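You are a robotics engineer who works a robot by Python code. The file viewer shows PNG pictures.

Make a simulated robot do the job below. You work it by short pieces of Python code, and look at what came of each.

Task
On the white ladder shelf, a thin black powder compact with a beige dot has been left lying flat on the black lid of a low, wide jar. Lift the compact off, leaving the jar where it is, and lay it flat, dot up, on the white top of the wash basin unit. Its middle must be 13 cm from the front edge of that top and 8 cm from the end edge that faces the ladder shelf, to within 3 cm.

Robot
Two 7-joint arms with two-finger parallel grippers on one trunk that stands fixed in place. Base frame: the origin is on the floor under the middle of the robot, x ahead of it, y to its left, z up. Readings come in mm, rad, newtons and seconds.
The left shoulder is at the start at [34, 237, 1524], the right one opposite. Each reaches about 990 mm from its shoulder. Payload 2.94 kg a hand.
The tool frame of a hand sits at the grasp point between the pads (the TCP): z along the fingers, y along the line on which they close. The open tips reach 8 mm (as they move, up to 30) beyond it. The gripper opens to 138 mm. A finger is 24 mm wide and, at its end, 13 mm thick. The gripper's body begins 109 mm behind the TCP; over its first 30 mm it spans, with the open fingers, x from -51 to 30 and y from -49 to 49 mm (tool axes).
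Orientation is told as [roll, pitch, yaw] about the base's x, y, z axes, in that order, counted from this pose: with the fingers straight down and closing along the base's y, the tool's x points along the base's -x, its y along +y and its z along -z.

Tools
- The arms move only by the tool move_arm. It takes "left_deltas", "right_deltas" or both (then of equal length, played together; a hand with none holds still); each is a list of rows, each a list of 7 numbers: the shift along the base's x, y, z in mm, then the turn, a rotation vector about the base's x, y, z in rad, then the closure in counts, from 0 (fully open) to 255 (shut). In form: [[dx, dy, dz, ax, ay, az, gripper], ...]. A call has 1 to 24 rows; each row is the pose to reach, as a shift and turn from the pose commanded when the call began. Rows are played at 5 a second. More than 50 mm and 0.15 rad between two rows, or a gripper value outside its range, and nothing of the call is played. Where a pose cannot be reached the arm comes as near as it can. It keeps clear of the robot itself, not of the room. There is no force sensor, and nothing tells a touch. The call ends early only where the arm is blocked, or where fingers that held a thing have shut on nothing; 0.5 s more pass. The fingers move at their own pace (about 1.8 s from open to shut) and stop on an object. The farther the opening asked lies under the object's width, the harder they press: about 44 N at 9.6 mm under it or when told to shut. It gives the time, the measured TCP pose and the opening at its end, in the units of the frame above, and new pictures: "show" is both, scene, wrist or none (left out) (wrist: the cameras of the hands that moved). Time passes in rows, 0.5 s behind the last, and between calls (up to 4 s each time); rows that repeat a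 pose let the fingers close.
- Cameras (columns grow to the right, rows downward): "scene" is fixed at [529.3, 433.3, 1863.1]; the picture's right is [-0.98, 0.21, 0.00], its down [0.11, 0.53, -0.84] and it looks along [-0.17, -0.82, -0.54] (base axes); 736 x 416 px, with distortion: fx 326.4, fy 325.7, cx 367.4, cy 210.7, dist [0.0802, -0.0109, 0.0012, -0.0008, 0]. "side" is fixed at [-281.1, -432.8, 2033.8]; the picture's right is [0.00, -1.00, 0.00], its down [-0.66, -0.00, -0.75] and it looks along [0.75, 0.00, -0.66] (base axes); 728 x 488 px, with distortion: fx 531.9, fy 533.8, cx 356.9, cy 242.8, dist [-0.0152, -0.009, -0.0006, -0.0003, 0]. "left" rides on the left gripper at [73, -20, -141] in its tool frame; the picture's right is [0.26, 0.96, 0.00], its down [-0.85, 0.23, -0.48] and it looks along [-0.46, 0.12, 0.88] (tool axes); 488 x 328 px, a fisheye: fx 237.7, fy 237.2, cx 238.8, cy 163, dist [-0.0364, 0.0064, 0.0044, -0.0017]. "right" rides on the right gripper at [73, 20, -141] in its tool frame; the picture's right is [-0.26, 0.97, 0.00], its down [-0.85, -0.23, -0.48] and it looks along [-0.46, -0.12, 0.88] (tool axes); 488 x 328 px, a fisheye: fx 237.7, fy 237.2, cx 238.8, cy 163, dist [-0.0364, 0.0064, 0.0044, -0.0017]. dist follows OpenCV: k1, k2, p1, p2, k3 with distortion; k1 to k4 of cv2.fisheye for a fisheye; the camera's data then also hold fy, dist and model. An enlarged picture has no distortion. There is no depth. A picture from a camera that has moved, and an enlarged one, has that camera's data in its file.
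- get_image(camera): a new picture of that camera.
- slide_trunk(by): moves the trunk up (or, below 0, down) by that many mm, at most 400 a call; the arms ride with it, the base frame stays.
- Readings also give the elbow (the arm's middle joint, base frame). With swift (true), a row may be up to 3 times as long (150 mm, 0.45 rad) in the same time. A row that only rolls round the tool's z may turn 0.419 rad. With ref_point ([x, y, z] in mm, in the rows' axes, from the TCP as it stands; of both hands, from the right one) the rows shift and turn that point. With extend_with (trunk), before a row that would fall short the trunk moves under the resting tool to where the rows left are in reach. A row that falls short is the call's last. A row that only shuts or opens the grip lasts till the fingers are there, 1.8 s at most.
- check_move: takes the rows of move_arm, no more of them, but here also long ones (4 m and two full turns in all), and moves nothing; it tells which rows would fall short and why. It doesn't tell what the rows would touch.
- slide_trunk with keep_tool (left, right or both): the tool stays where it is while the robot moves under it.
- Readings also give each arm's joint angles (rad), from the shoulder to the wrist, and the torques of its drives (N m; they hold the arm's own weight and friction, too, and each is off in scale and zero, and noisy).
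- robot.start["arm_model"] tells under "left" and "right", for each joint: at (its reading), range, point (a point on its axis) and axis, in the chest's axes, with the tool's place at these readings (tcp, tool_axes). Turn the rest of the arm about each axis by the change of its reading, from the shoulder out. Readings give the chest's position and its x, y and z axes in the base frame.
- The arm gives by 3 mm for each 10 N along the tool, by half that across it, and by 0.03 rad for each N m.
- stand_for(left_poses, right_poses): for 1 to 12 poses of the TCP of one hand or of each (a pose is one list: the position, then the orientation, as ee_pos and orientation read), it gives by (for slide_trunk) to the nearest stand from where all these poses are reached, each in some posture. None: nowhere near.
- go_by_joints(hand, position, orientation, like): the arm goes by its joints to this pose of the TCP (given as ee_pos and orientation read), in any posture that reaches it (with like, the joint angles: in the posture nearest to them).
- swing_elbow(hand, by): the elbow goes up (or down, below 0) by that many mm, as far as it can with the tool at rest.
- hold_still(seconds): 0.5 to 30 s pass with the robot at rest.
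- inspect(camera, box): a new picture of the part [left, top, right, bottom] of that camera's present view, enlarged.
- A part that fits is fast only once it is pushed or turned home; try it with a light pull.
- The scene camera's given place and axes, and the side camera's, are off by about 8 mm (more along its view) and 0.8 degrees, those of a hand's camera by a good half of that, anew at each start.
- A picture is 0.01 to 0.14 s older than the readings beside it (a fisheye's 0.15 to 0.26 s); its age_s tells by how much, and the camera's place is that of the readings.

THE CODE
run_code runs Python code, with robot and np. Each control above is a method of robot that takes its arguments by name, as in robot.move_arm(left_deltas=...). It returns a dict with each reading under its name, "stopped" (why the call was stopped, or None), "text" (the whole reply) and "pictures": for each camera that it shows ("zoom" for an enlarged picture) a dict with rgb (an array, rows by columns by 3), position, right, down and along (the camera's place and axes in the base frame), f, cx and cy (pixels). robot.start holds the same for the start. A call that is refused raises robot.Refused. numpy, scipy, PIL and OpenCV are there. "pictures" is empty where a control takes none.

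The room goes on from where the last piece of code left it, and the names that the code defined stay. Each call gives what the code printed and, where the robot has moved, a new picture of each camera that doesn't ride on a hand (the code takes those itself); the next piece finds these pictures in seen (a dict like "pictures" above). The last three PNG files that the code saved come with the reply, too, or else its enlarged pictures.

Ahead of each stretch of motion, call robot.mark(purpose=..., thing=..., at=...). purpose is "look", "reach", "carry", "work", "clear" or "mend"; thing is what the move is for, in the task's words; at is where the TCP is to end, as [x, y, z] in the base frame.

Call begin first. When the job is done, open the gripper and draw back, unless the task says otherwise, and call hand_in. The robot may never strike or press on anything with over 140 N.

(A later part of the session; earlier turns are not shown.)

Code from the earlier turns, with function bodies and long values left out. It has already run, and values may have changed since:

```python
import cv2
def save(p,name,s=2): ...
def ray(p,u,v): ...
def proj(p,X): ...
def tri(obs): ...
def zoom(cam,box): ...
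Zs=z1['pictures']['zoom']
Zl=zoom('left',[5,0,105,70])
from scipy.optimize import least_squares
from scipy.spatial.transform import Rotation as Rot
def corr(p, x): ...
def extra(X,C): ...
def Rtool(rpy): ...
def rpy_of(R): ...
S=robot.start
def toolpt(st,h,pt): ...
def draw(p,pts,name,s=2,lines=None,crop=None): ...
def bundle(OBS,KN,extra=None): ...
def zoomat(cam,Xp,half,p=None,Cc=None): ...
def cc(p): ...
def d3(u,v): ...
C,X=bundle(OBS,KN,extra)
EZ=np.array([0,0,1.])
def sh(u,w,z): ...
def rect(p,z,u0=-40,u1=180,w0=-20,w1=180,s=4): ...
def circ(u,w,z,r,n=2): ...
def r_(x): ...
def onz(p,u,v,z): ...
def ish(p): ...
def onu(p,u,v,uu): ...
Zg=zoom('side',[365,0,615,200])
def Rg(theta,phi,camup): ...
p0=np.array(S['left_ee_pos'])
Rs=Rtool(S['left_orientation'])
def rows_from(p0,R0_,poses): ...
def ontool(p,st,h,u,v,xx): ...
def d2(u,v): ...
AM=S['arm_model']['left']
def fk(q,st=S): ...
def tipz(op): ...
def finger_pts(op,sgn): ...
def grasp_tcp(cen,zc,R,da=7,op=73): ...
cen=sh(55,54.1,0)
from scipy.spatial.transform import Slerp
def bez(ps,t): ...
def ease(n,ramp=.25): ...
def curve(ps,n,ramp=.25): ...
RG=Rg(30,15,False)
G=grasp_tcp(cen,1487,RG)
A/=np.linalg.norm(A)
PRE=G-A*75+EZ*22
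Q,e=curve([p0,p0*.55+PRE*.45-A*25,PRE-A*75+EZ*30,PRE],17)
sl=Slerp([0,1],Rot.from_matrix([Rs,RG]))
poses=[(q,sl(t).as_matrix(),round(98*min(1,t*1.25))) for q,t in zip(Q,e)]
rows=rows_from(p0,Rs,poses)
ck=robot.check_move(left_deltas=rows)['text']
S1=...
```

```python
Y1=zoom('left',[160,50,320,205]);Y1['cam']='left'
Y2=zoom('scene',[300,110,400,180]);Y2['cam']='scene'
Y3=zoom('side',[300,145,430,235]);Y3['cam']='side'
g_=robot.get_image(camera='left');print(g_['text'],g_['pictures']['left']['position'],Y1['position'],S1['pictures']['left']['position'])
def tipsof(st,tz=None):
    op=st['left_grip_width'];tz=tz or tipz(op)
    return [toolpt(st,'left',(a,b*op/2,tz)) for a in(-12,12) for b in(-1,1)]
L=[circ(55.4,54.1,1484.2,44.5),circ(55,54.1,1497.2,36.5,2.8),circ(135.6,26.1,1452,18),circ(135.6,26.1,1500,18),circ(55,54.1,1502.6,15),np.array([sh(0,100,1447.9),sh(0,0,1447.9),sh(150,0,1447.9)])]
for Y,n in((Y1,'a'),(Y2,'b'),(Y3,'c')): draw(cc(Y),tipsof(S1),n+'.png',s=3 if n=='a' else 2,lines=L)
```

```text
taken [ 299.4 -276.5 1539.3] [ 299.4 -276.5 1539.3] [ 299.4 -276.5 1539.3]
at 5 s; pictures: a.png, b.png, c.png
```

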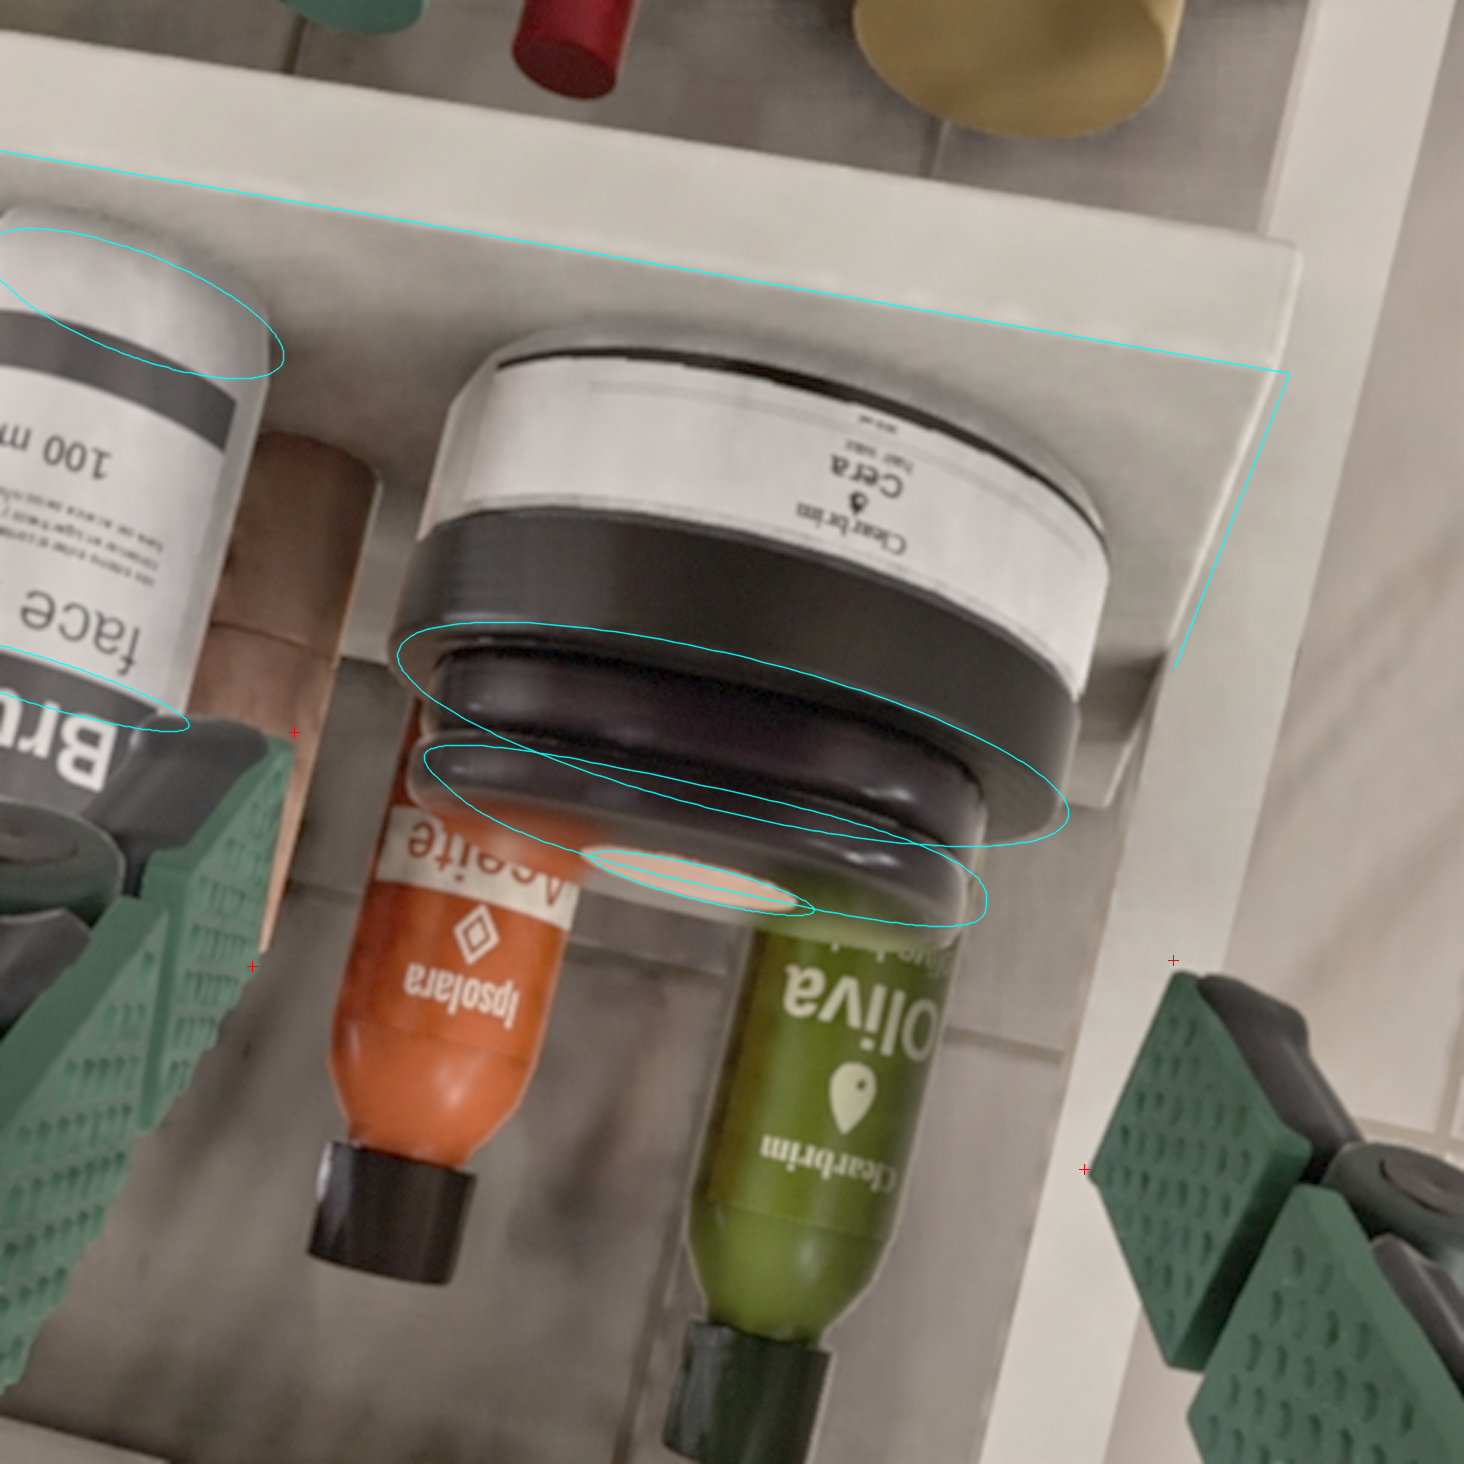

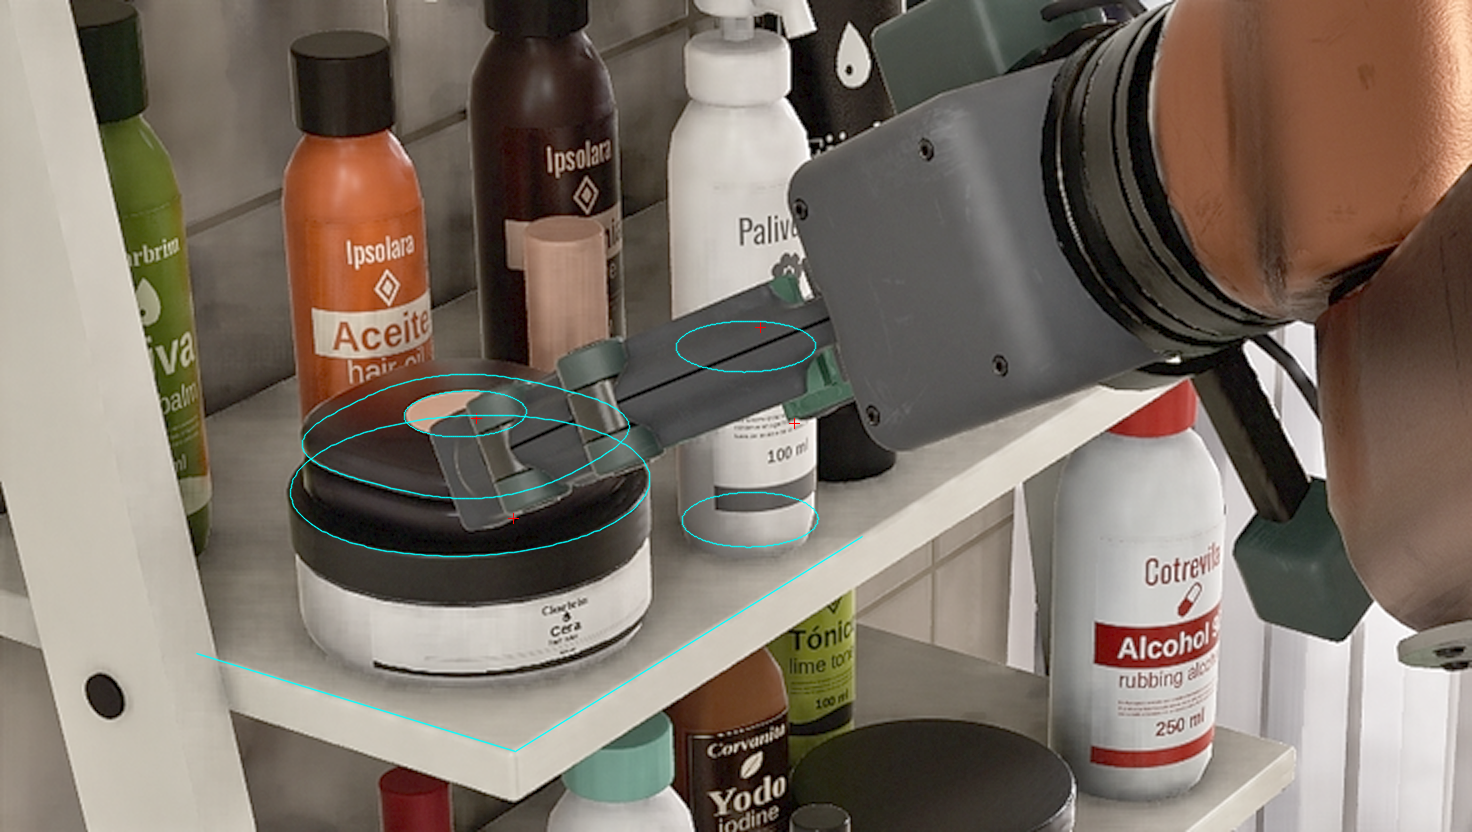

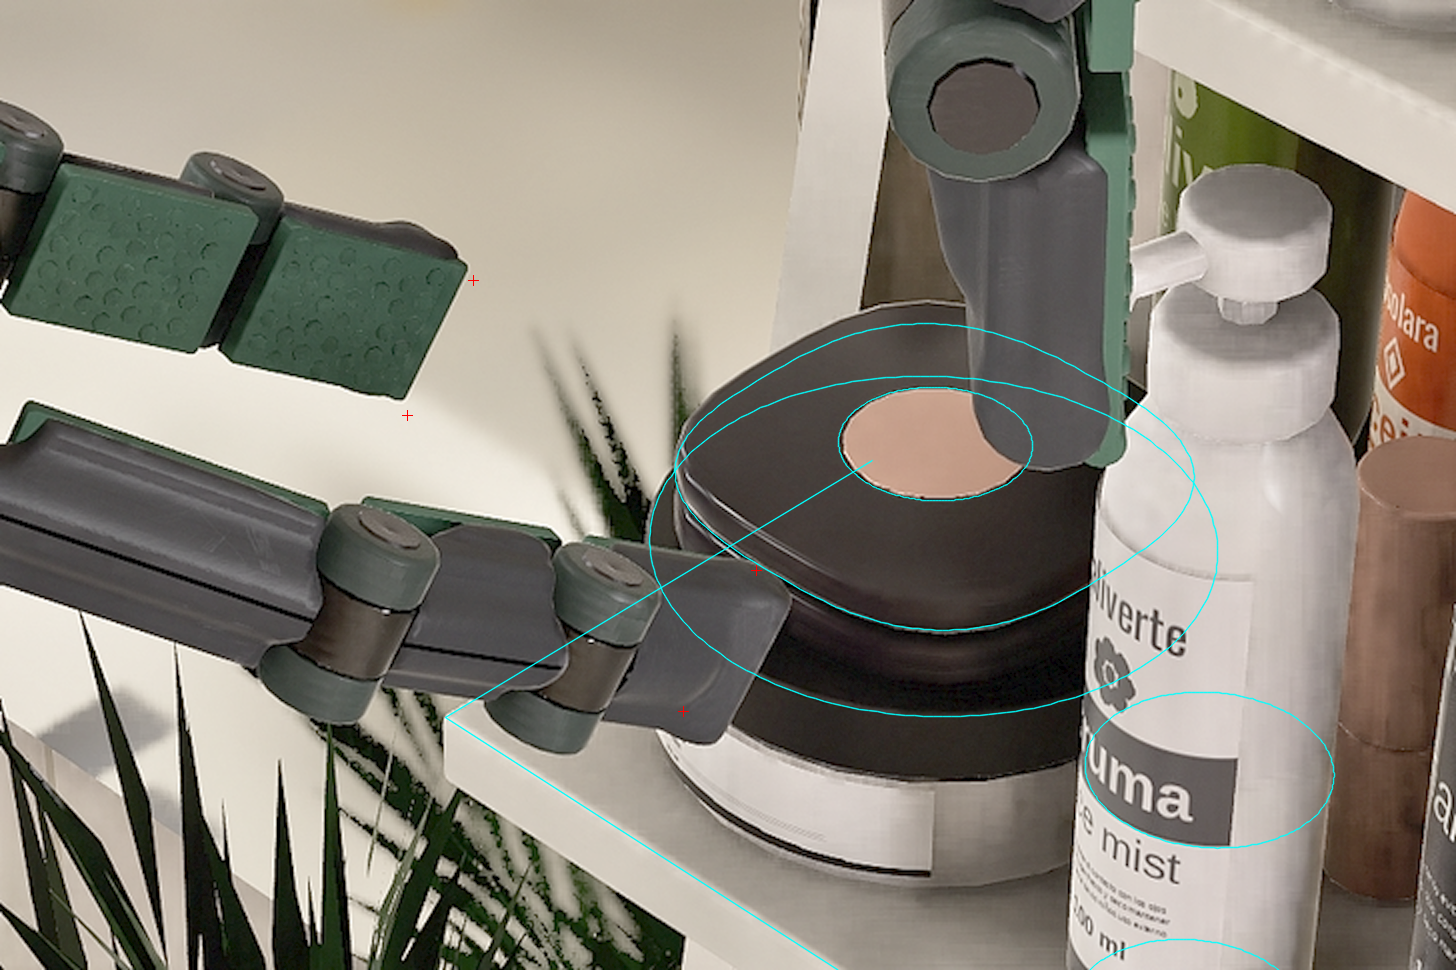

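```python
def dotc(p,near,rad=80):
    im=p['rgb'].astype(float);u,v=near
    c=im[int(v),int(u)]
    m=(np.abs(im-c).max(2)<38).astype(np.uint8)
    n,lab=cv2.connectedComponents(m);ys,xs=np.nonzero(lab==lab[int(v),int(u)])
    return xs.mean(),ys.mean(),len(xs)
dc=dotc(Y1,d3(692,878));print(dc,Y1['f'])
R1=Rtool(S1['left_orientation']);p1=np.array(S1['left_ee_pos']);op=S1['left_grip_width']
def movecam(p,p1,dt,dR):
    q=dict(p);q['position']=p1+dt+dR@(p['position']-p1)
    for k in('right','down','along'): q[k]=dR@p[k]
    return q
def r_(x):
    dt=x[:3];dR=Rot.from_rotvec(x[3:6]).as_matrix();tz=x[6];hw=x[7]
    T=lambda pt:p1+dt+dR@R1@np.array(pt)
    c=movecam(cc(Y1),p1,dt,dR)
    r=list(dt/4)+list(x[3:6]/.004)
    for Xp,uv in[(X['dot'],dc[:2]),(X['A_fl'],d3(1277,372)),(X['A_flb'],d3(1305,248)),(T((12.1,-hw,tz)),d3(292,740)),(T((12.1,hw,tz)),d3(1176,969)),(T((-12.1,hw,tz)),d3(1088,1180))]:
        r+=list((proj(c,Xp)[0]-uv)/1)
    for Xp,uv in[(T((-12.1,hw,tz)),d2(468,264)),(T((12.1,hw,tz)),d2(402,400)),(T((-14,-hw-13.4,tz-37.3)),d2(612,566)),(T((-14,hw+13.4,tz-37.3)),d2(238,174))]:
        r+=list((proj(cc(Y3),Xp)[0]-uv)/2)
    r+=list((proj(cc(Y2),T((0,hw+14.7,tz-77)))[0]-d2(611,407))/3)
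    return np.array(r)
s=least_squares(r_,[0,0,0,0,0,0,25,op/2],x_scale='jac');print(s.x,s.fun)
Ptrue=p1+s.x[:3];Rtrue=Rot.from_rotvec(s.x[3:6]).as_matrix()@R1
print(Ptrue,PRE,rpy_of(Rtrue),rpy_of(RG))
```

```text
(np.float64(229.31441717791412), np.float64(292.58742331288346), 652) 631.2
[ 2.34  -0.476 -0.704  0.002  0.     0.003 23.876 42.441] [ 0.585 -0.119 -0.176  0.46   0.066  0.678 -0.938  2.133 -0.413 -1.217  1.467 -1.777 -0.979 -1.127  0.595 -0.637 -0.171 -0.59  -0.3    2.184 -0.383
  2.2   -1.365 -1.04  -0.221 -0.029  0.206  0.109]
[ 398.84  -403.076 1531.596] [ 400.165 -402.667 1533.111] [-0.005 -1.044 -1.04 ] [ 0.    -1.047 -1.047]
at 5 s; pictures: none, as the robot has not moved
```

```python
def tipz(op): return float(np.interp(op,[0,35,60,73,85,110,138],[27,29,27.5,26,24,18,8]))
G=grasp_tcp(cen,1487.2,RG,da=7,op=75)+0.5*RG[:,1]
D=G-Ptrue;print(G,D)
rows=[[*map(float,D*t),0,0,0,98] for t in ease(8,.35)]
robot.mark(purpose='reach',thing='powder compact',at=[float(v) for v in G])
S2=robot.move_arm(left_deltas=rows);print(S2['text'])
def looks(st,L):
    Y1=zoom('left',[130,50,340,230]);Y1['cam']='left'
    Y2=zoom('scene',[290,115,390,185]);Y2['cam']='scene'
    Y3=zoom('side',[320,145,440,230]);Y3['cam']='side'
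    for Y,n in((Y1,'a'),(Y2,'b'),(Y3,'c')): draw(cc(Y),tipsof(st),n+'.png',s=3 if n=='a' else 2,lines=L)
    return Y1,Y2,Y3
V=looks(S2,L[:2]+L[3:5])
```

```text
[ 438.908 -468.673 1510.426] [ 40.068 -65.597 -21.171]
clock: 6.7
left_ee_pos: [436.7, -469.6, 1509.9]
left_orientation: [-0.005, -1.044, -1.04]
left_grip_width: 84.7
left_joint angles: [2.416, 0.112, -1.766, 1.557, 0.925, -0.419, 1.778]
left_joint torques: [13.15, 12.32, 7.47, -9.81, -0.65, -0.13, 0.2]
left_elbow: [281.3, 60.3, 1747.6]
right_ee_pos: [135.4, -544.3, 1738.3]
right_orientation: [-0.002, 0.001, 0.001]
right_grip_width: 138.1
right_joint angles: [2.698, 0.44, 1.227, 1.597, 0.354, 1.852, 1.175]
right_joint torques: [7.64, -5.08, -4.25, -9.04, 1.09, 0.06, 0.03]
right_elbow: [180.9, -215.3, 1872.2]
left joints allow a turn about the tool's z of: [6.283, -2.269]
trunk travel left (down, up): [-657.0, 77.0]
chest position: [9.8, -0.5, 1487.7]
chest axes: [[1.0, 0.0, -0.0072], [0.0, 1.0, -0.0001], [0.0072, 0.0001, 1.0]]
at 7 s; pictures: scene, side, a.png, b.png, c.png
```

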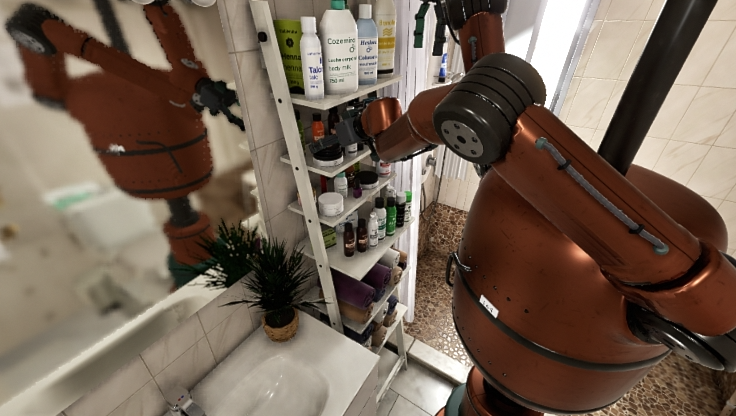

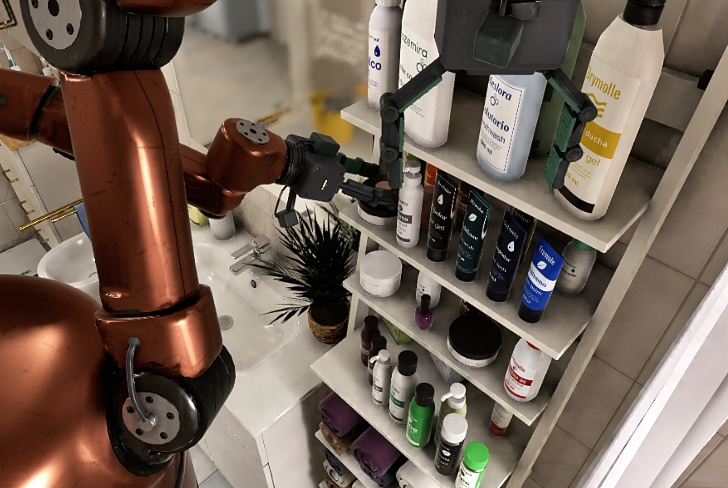

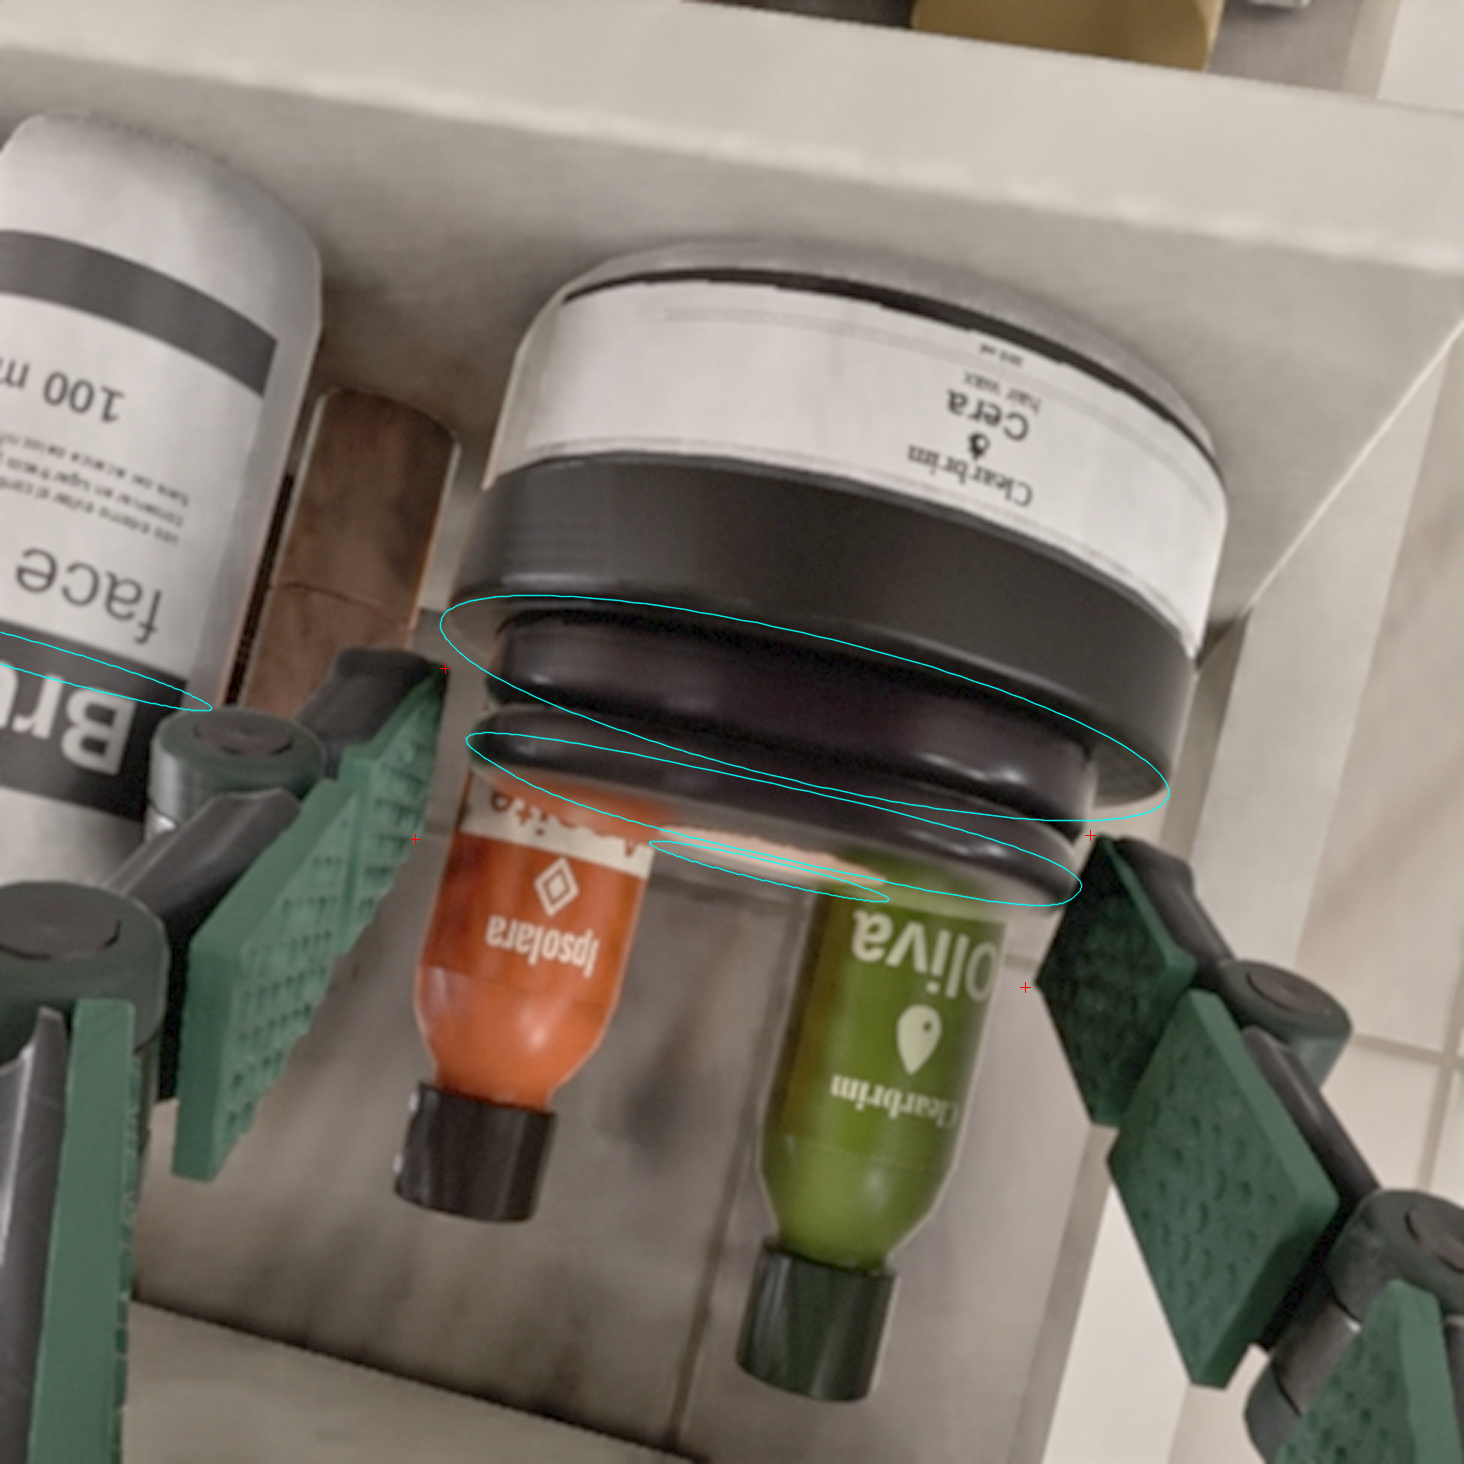

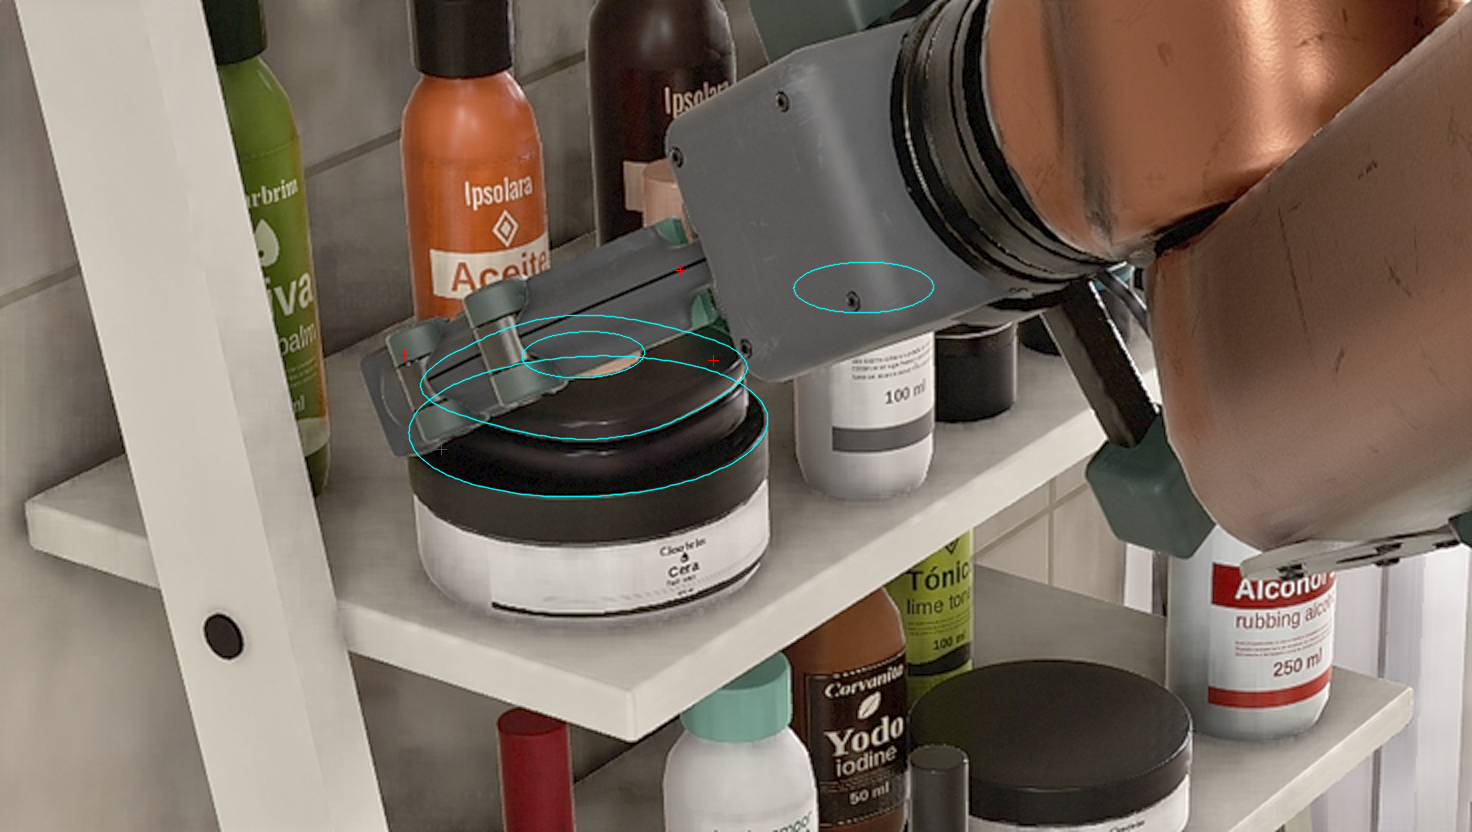

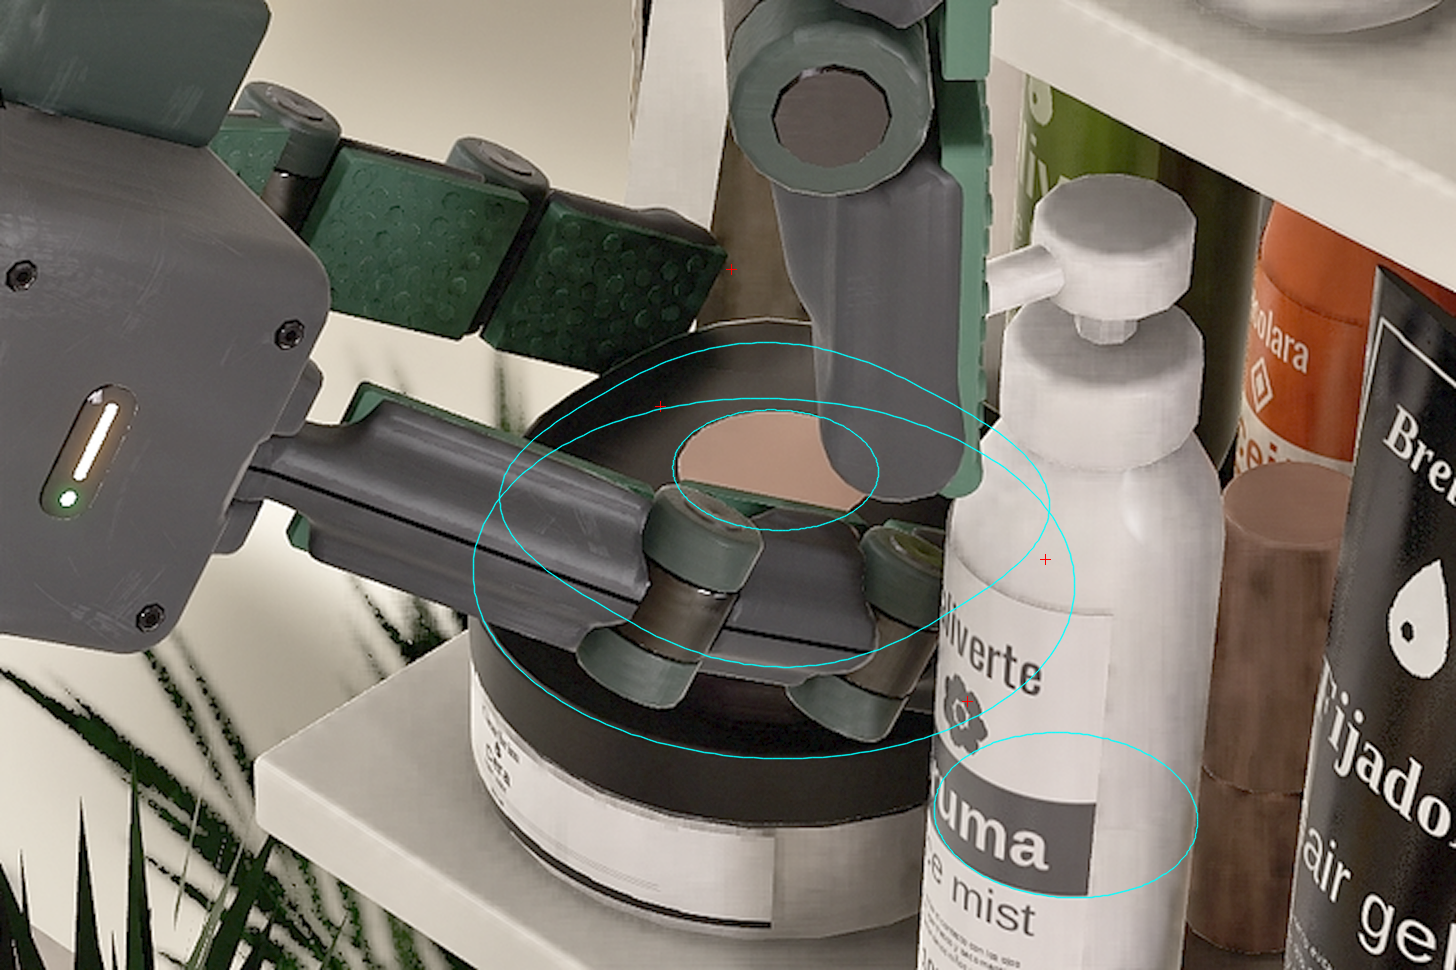

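```python
robot.mark(purpose='reach',thing='powder compact',at=[float(v) for v in G-EZ])
S3=robot.move_arm(left_deltas=[[0,0,-1,0,0,0,112],[0,0,-1,0,0,0,135]]);print(S3['text'])
V=looks(S3,L[:2]+L[3:5])
```

```text
clock: 7.8
left_ee_pos: [436.8, -468.6, 1510.8]
left_orientation: [0.004, -1.05, -1.049]
left_grip_width: 74.8
left_joint angles: [2.409, 0.113, -1.761, 1.56, 0.908, -0.429, 1.784]
left_joint torques: [13.39, 11.64, 6.43, -7.59, -0.44, 0.01, 0.4]
left_elbow: [282.9, 64.9, 1747.5]
right_ee_pos: [135.3, -544.5, 1738.3]
right_orientation: [-0.002, 0.001, 0.001]
right_grip_width: 138.1
right_joint angles: [2.698, 0.44, 1.227, 1.597, 0.354, 1.852, 1.175]
right_joint torques: [7.32, -5.65, -4.11, -8.53, 1.11, 0.0, -0.05]
right_elbow: [180.9, -215.3, 1872.2]
left joints allow a turn about the tool's z of: [6.283, -2.269]
trunk travel left (down, up): [-657.0, 77.0]
chest position: [9.8, -0.6, 1487.8]
chest axes: [[1.0, 0.0, -0.0072], [0.0, 1.0, -0.0001], [0.0072, 0.0001, 1.0]]
at 8 s; pictures: scene, side, a.png, b.png, c.png
```

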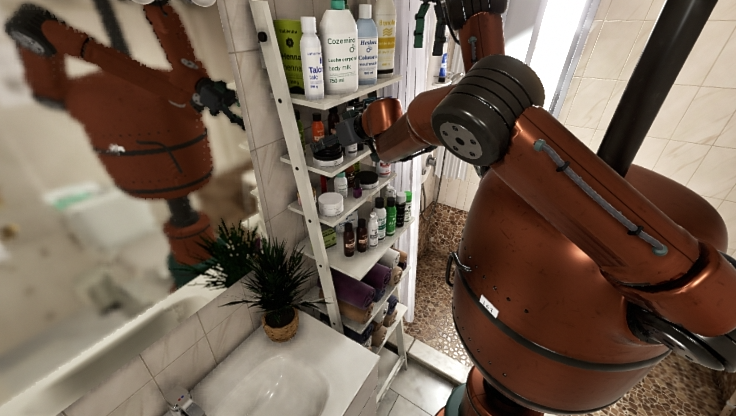

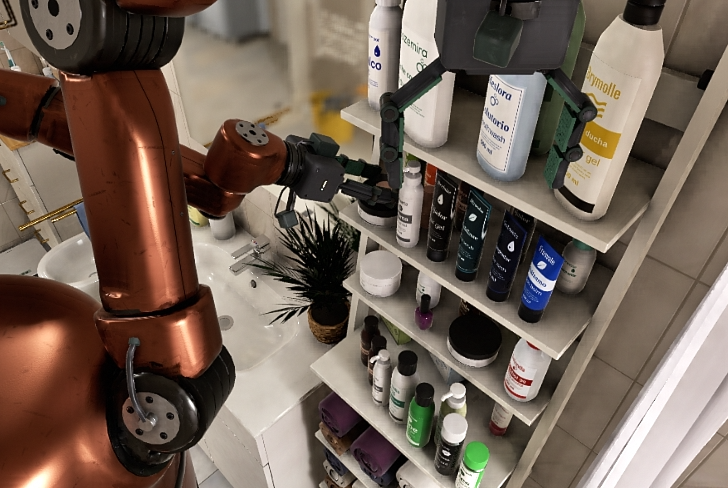

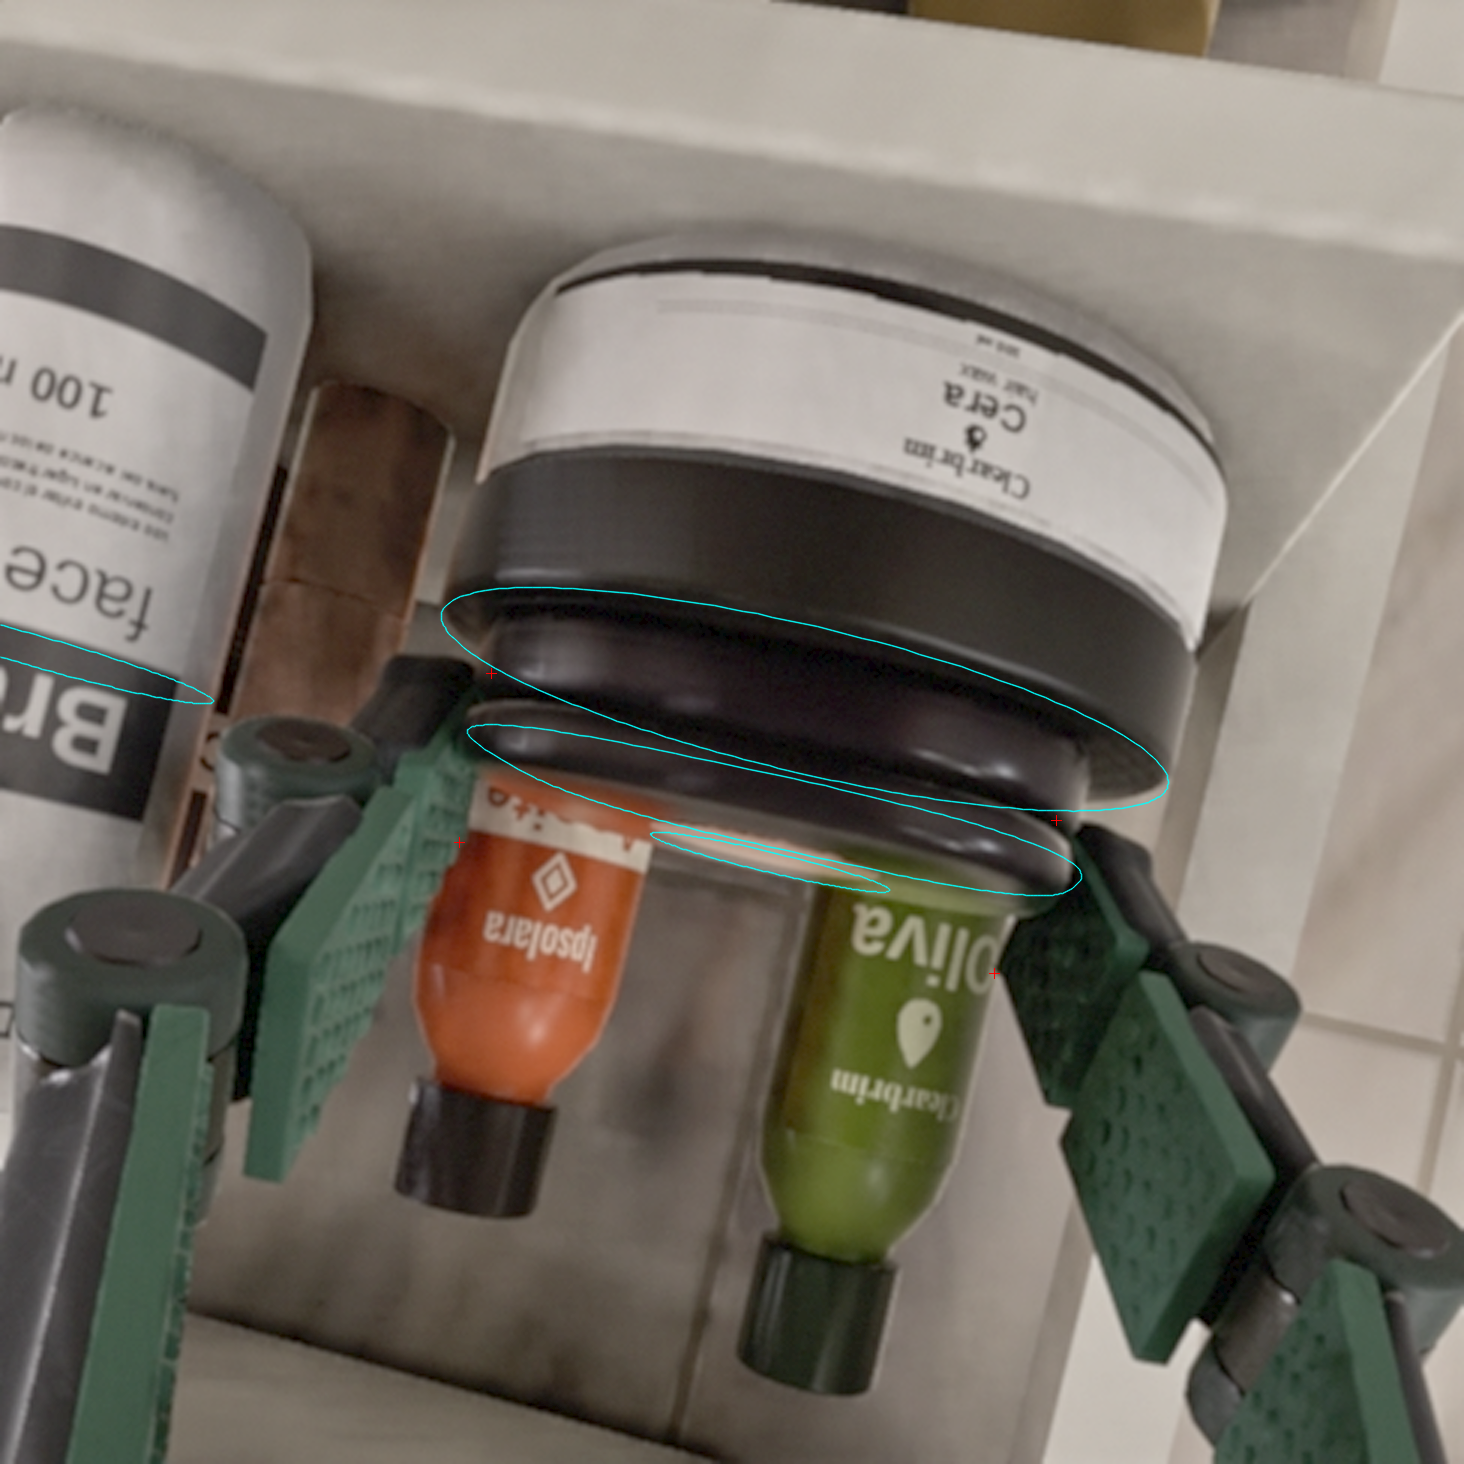

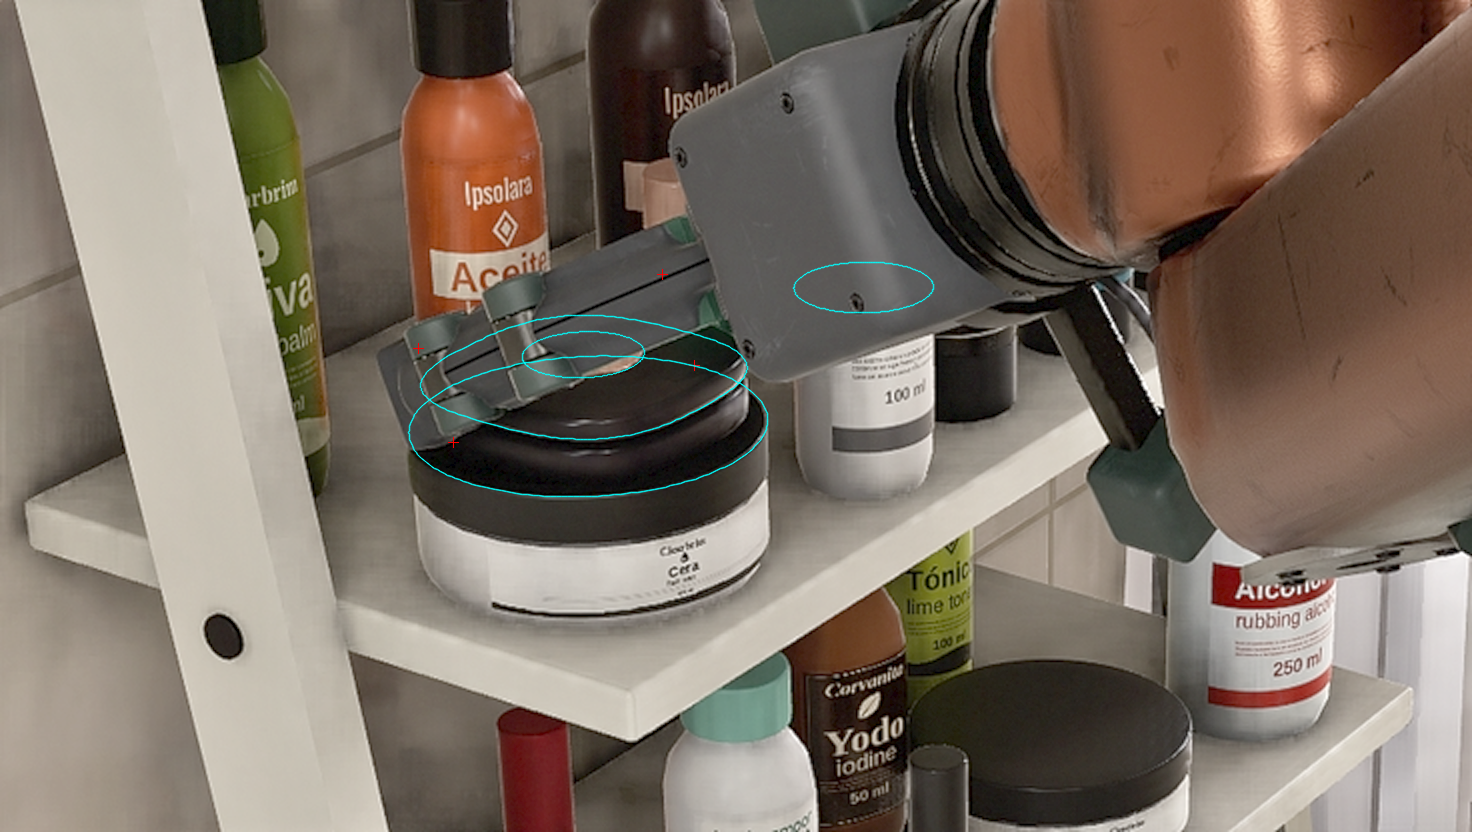

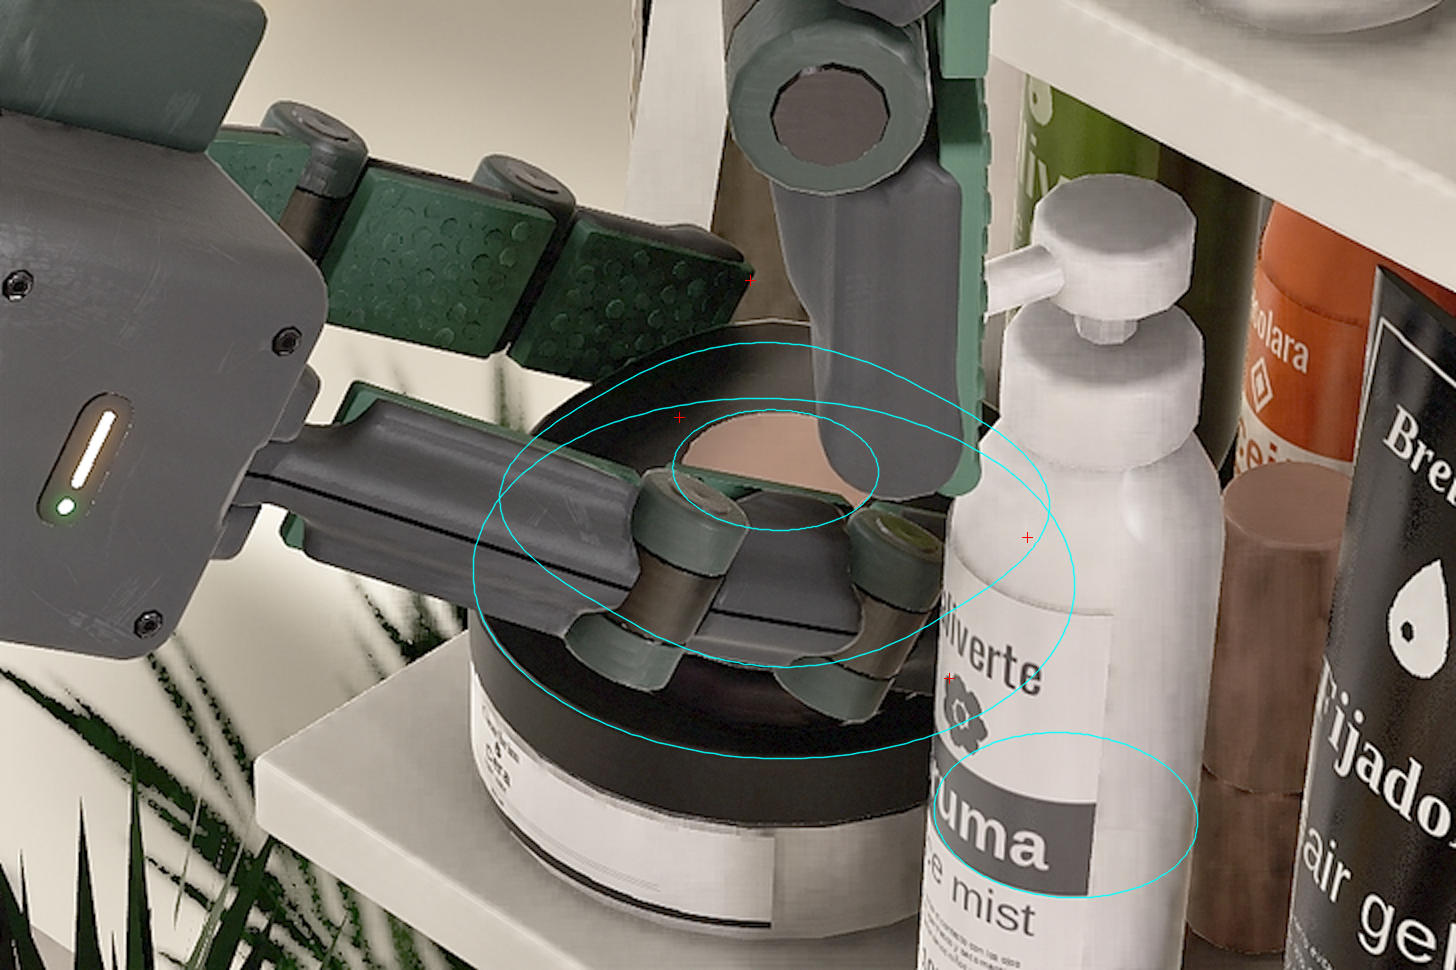

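```python
CMD=G-EZ  # estimated true place of the commanded TCP
Q,e=curve([CMD,CMD+EZ*13,CMD+EZ*18-A*12],4,.4)
robot.mark(purpose='carry',thing='powder compact',at=[float(v) for v in sh(-155,-100,888)])
S4=robot.move_arm(left_deltas=[[*map(float,q-CMD),0,0,0,135] for q in Q]);print(S4['text'])
CMD=Q[-1]
V=looks(S4,L[:1])
```

```text
clock: 9.0
left_ee_pos: [429.3, -459.0, 1529.1]
left_orientation: [0.003, -1.05, -1.049]
left_grip_width: 74.8
left_joint angles: [2.442, 0.154, -1.754, 1.6, 0.946, -0.428, 1.766]
left_joint torques: [13.1, 13.38, 7.09, -9.4, -0.52, 0.03, 0.23]
left_elbow: [272.9, 72.9, 1763.1]
right_ee_pos: [135.3, -543.9, 1738.5]
right_orientation: [-0.002, 0.001, 0.001]
right_grip_width: 138.1
right_joint angles: [2.698, 0.44, 1.227, 1.597, 0.354, 1.852, 1.175]
right_joint torques: [7.42, -5.48, -4.45, -8.48, 1.15, -0.01, -0.01]
right_elbow: [177.1, -213.5, 1871.2]
left joints allow a turn about the tool's z of: [6.283, -2.269]
trunk travel left (down, up): [-657.0, 77.0]
chest position: [9.8, -0.2, 1487.8]
chest axes: [[1.0, 0.0, -0.0072], [0.0, 1.0, -0.0004], [0.0072, 0.0004, 1.0]]
at 9 s; pictures: scene, side, a.png, b.png, c.png
```

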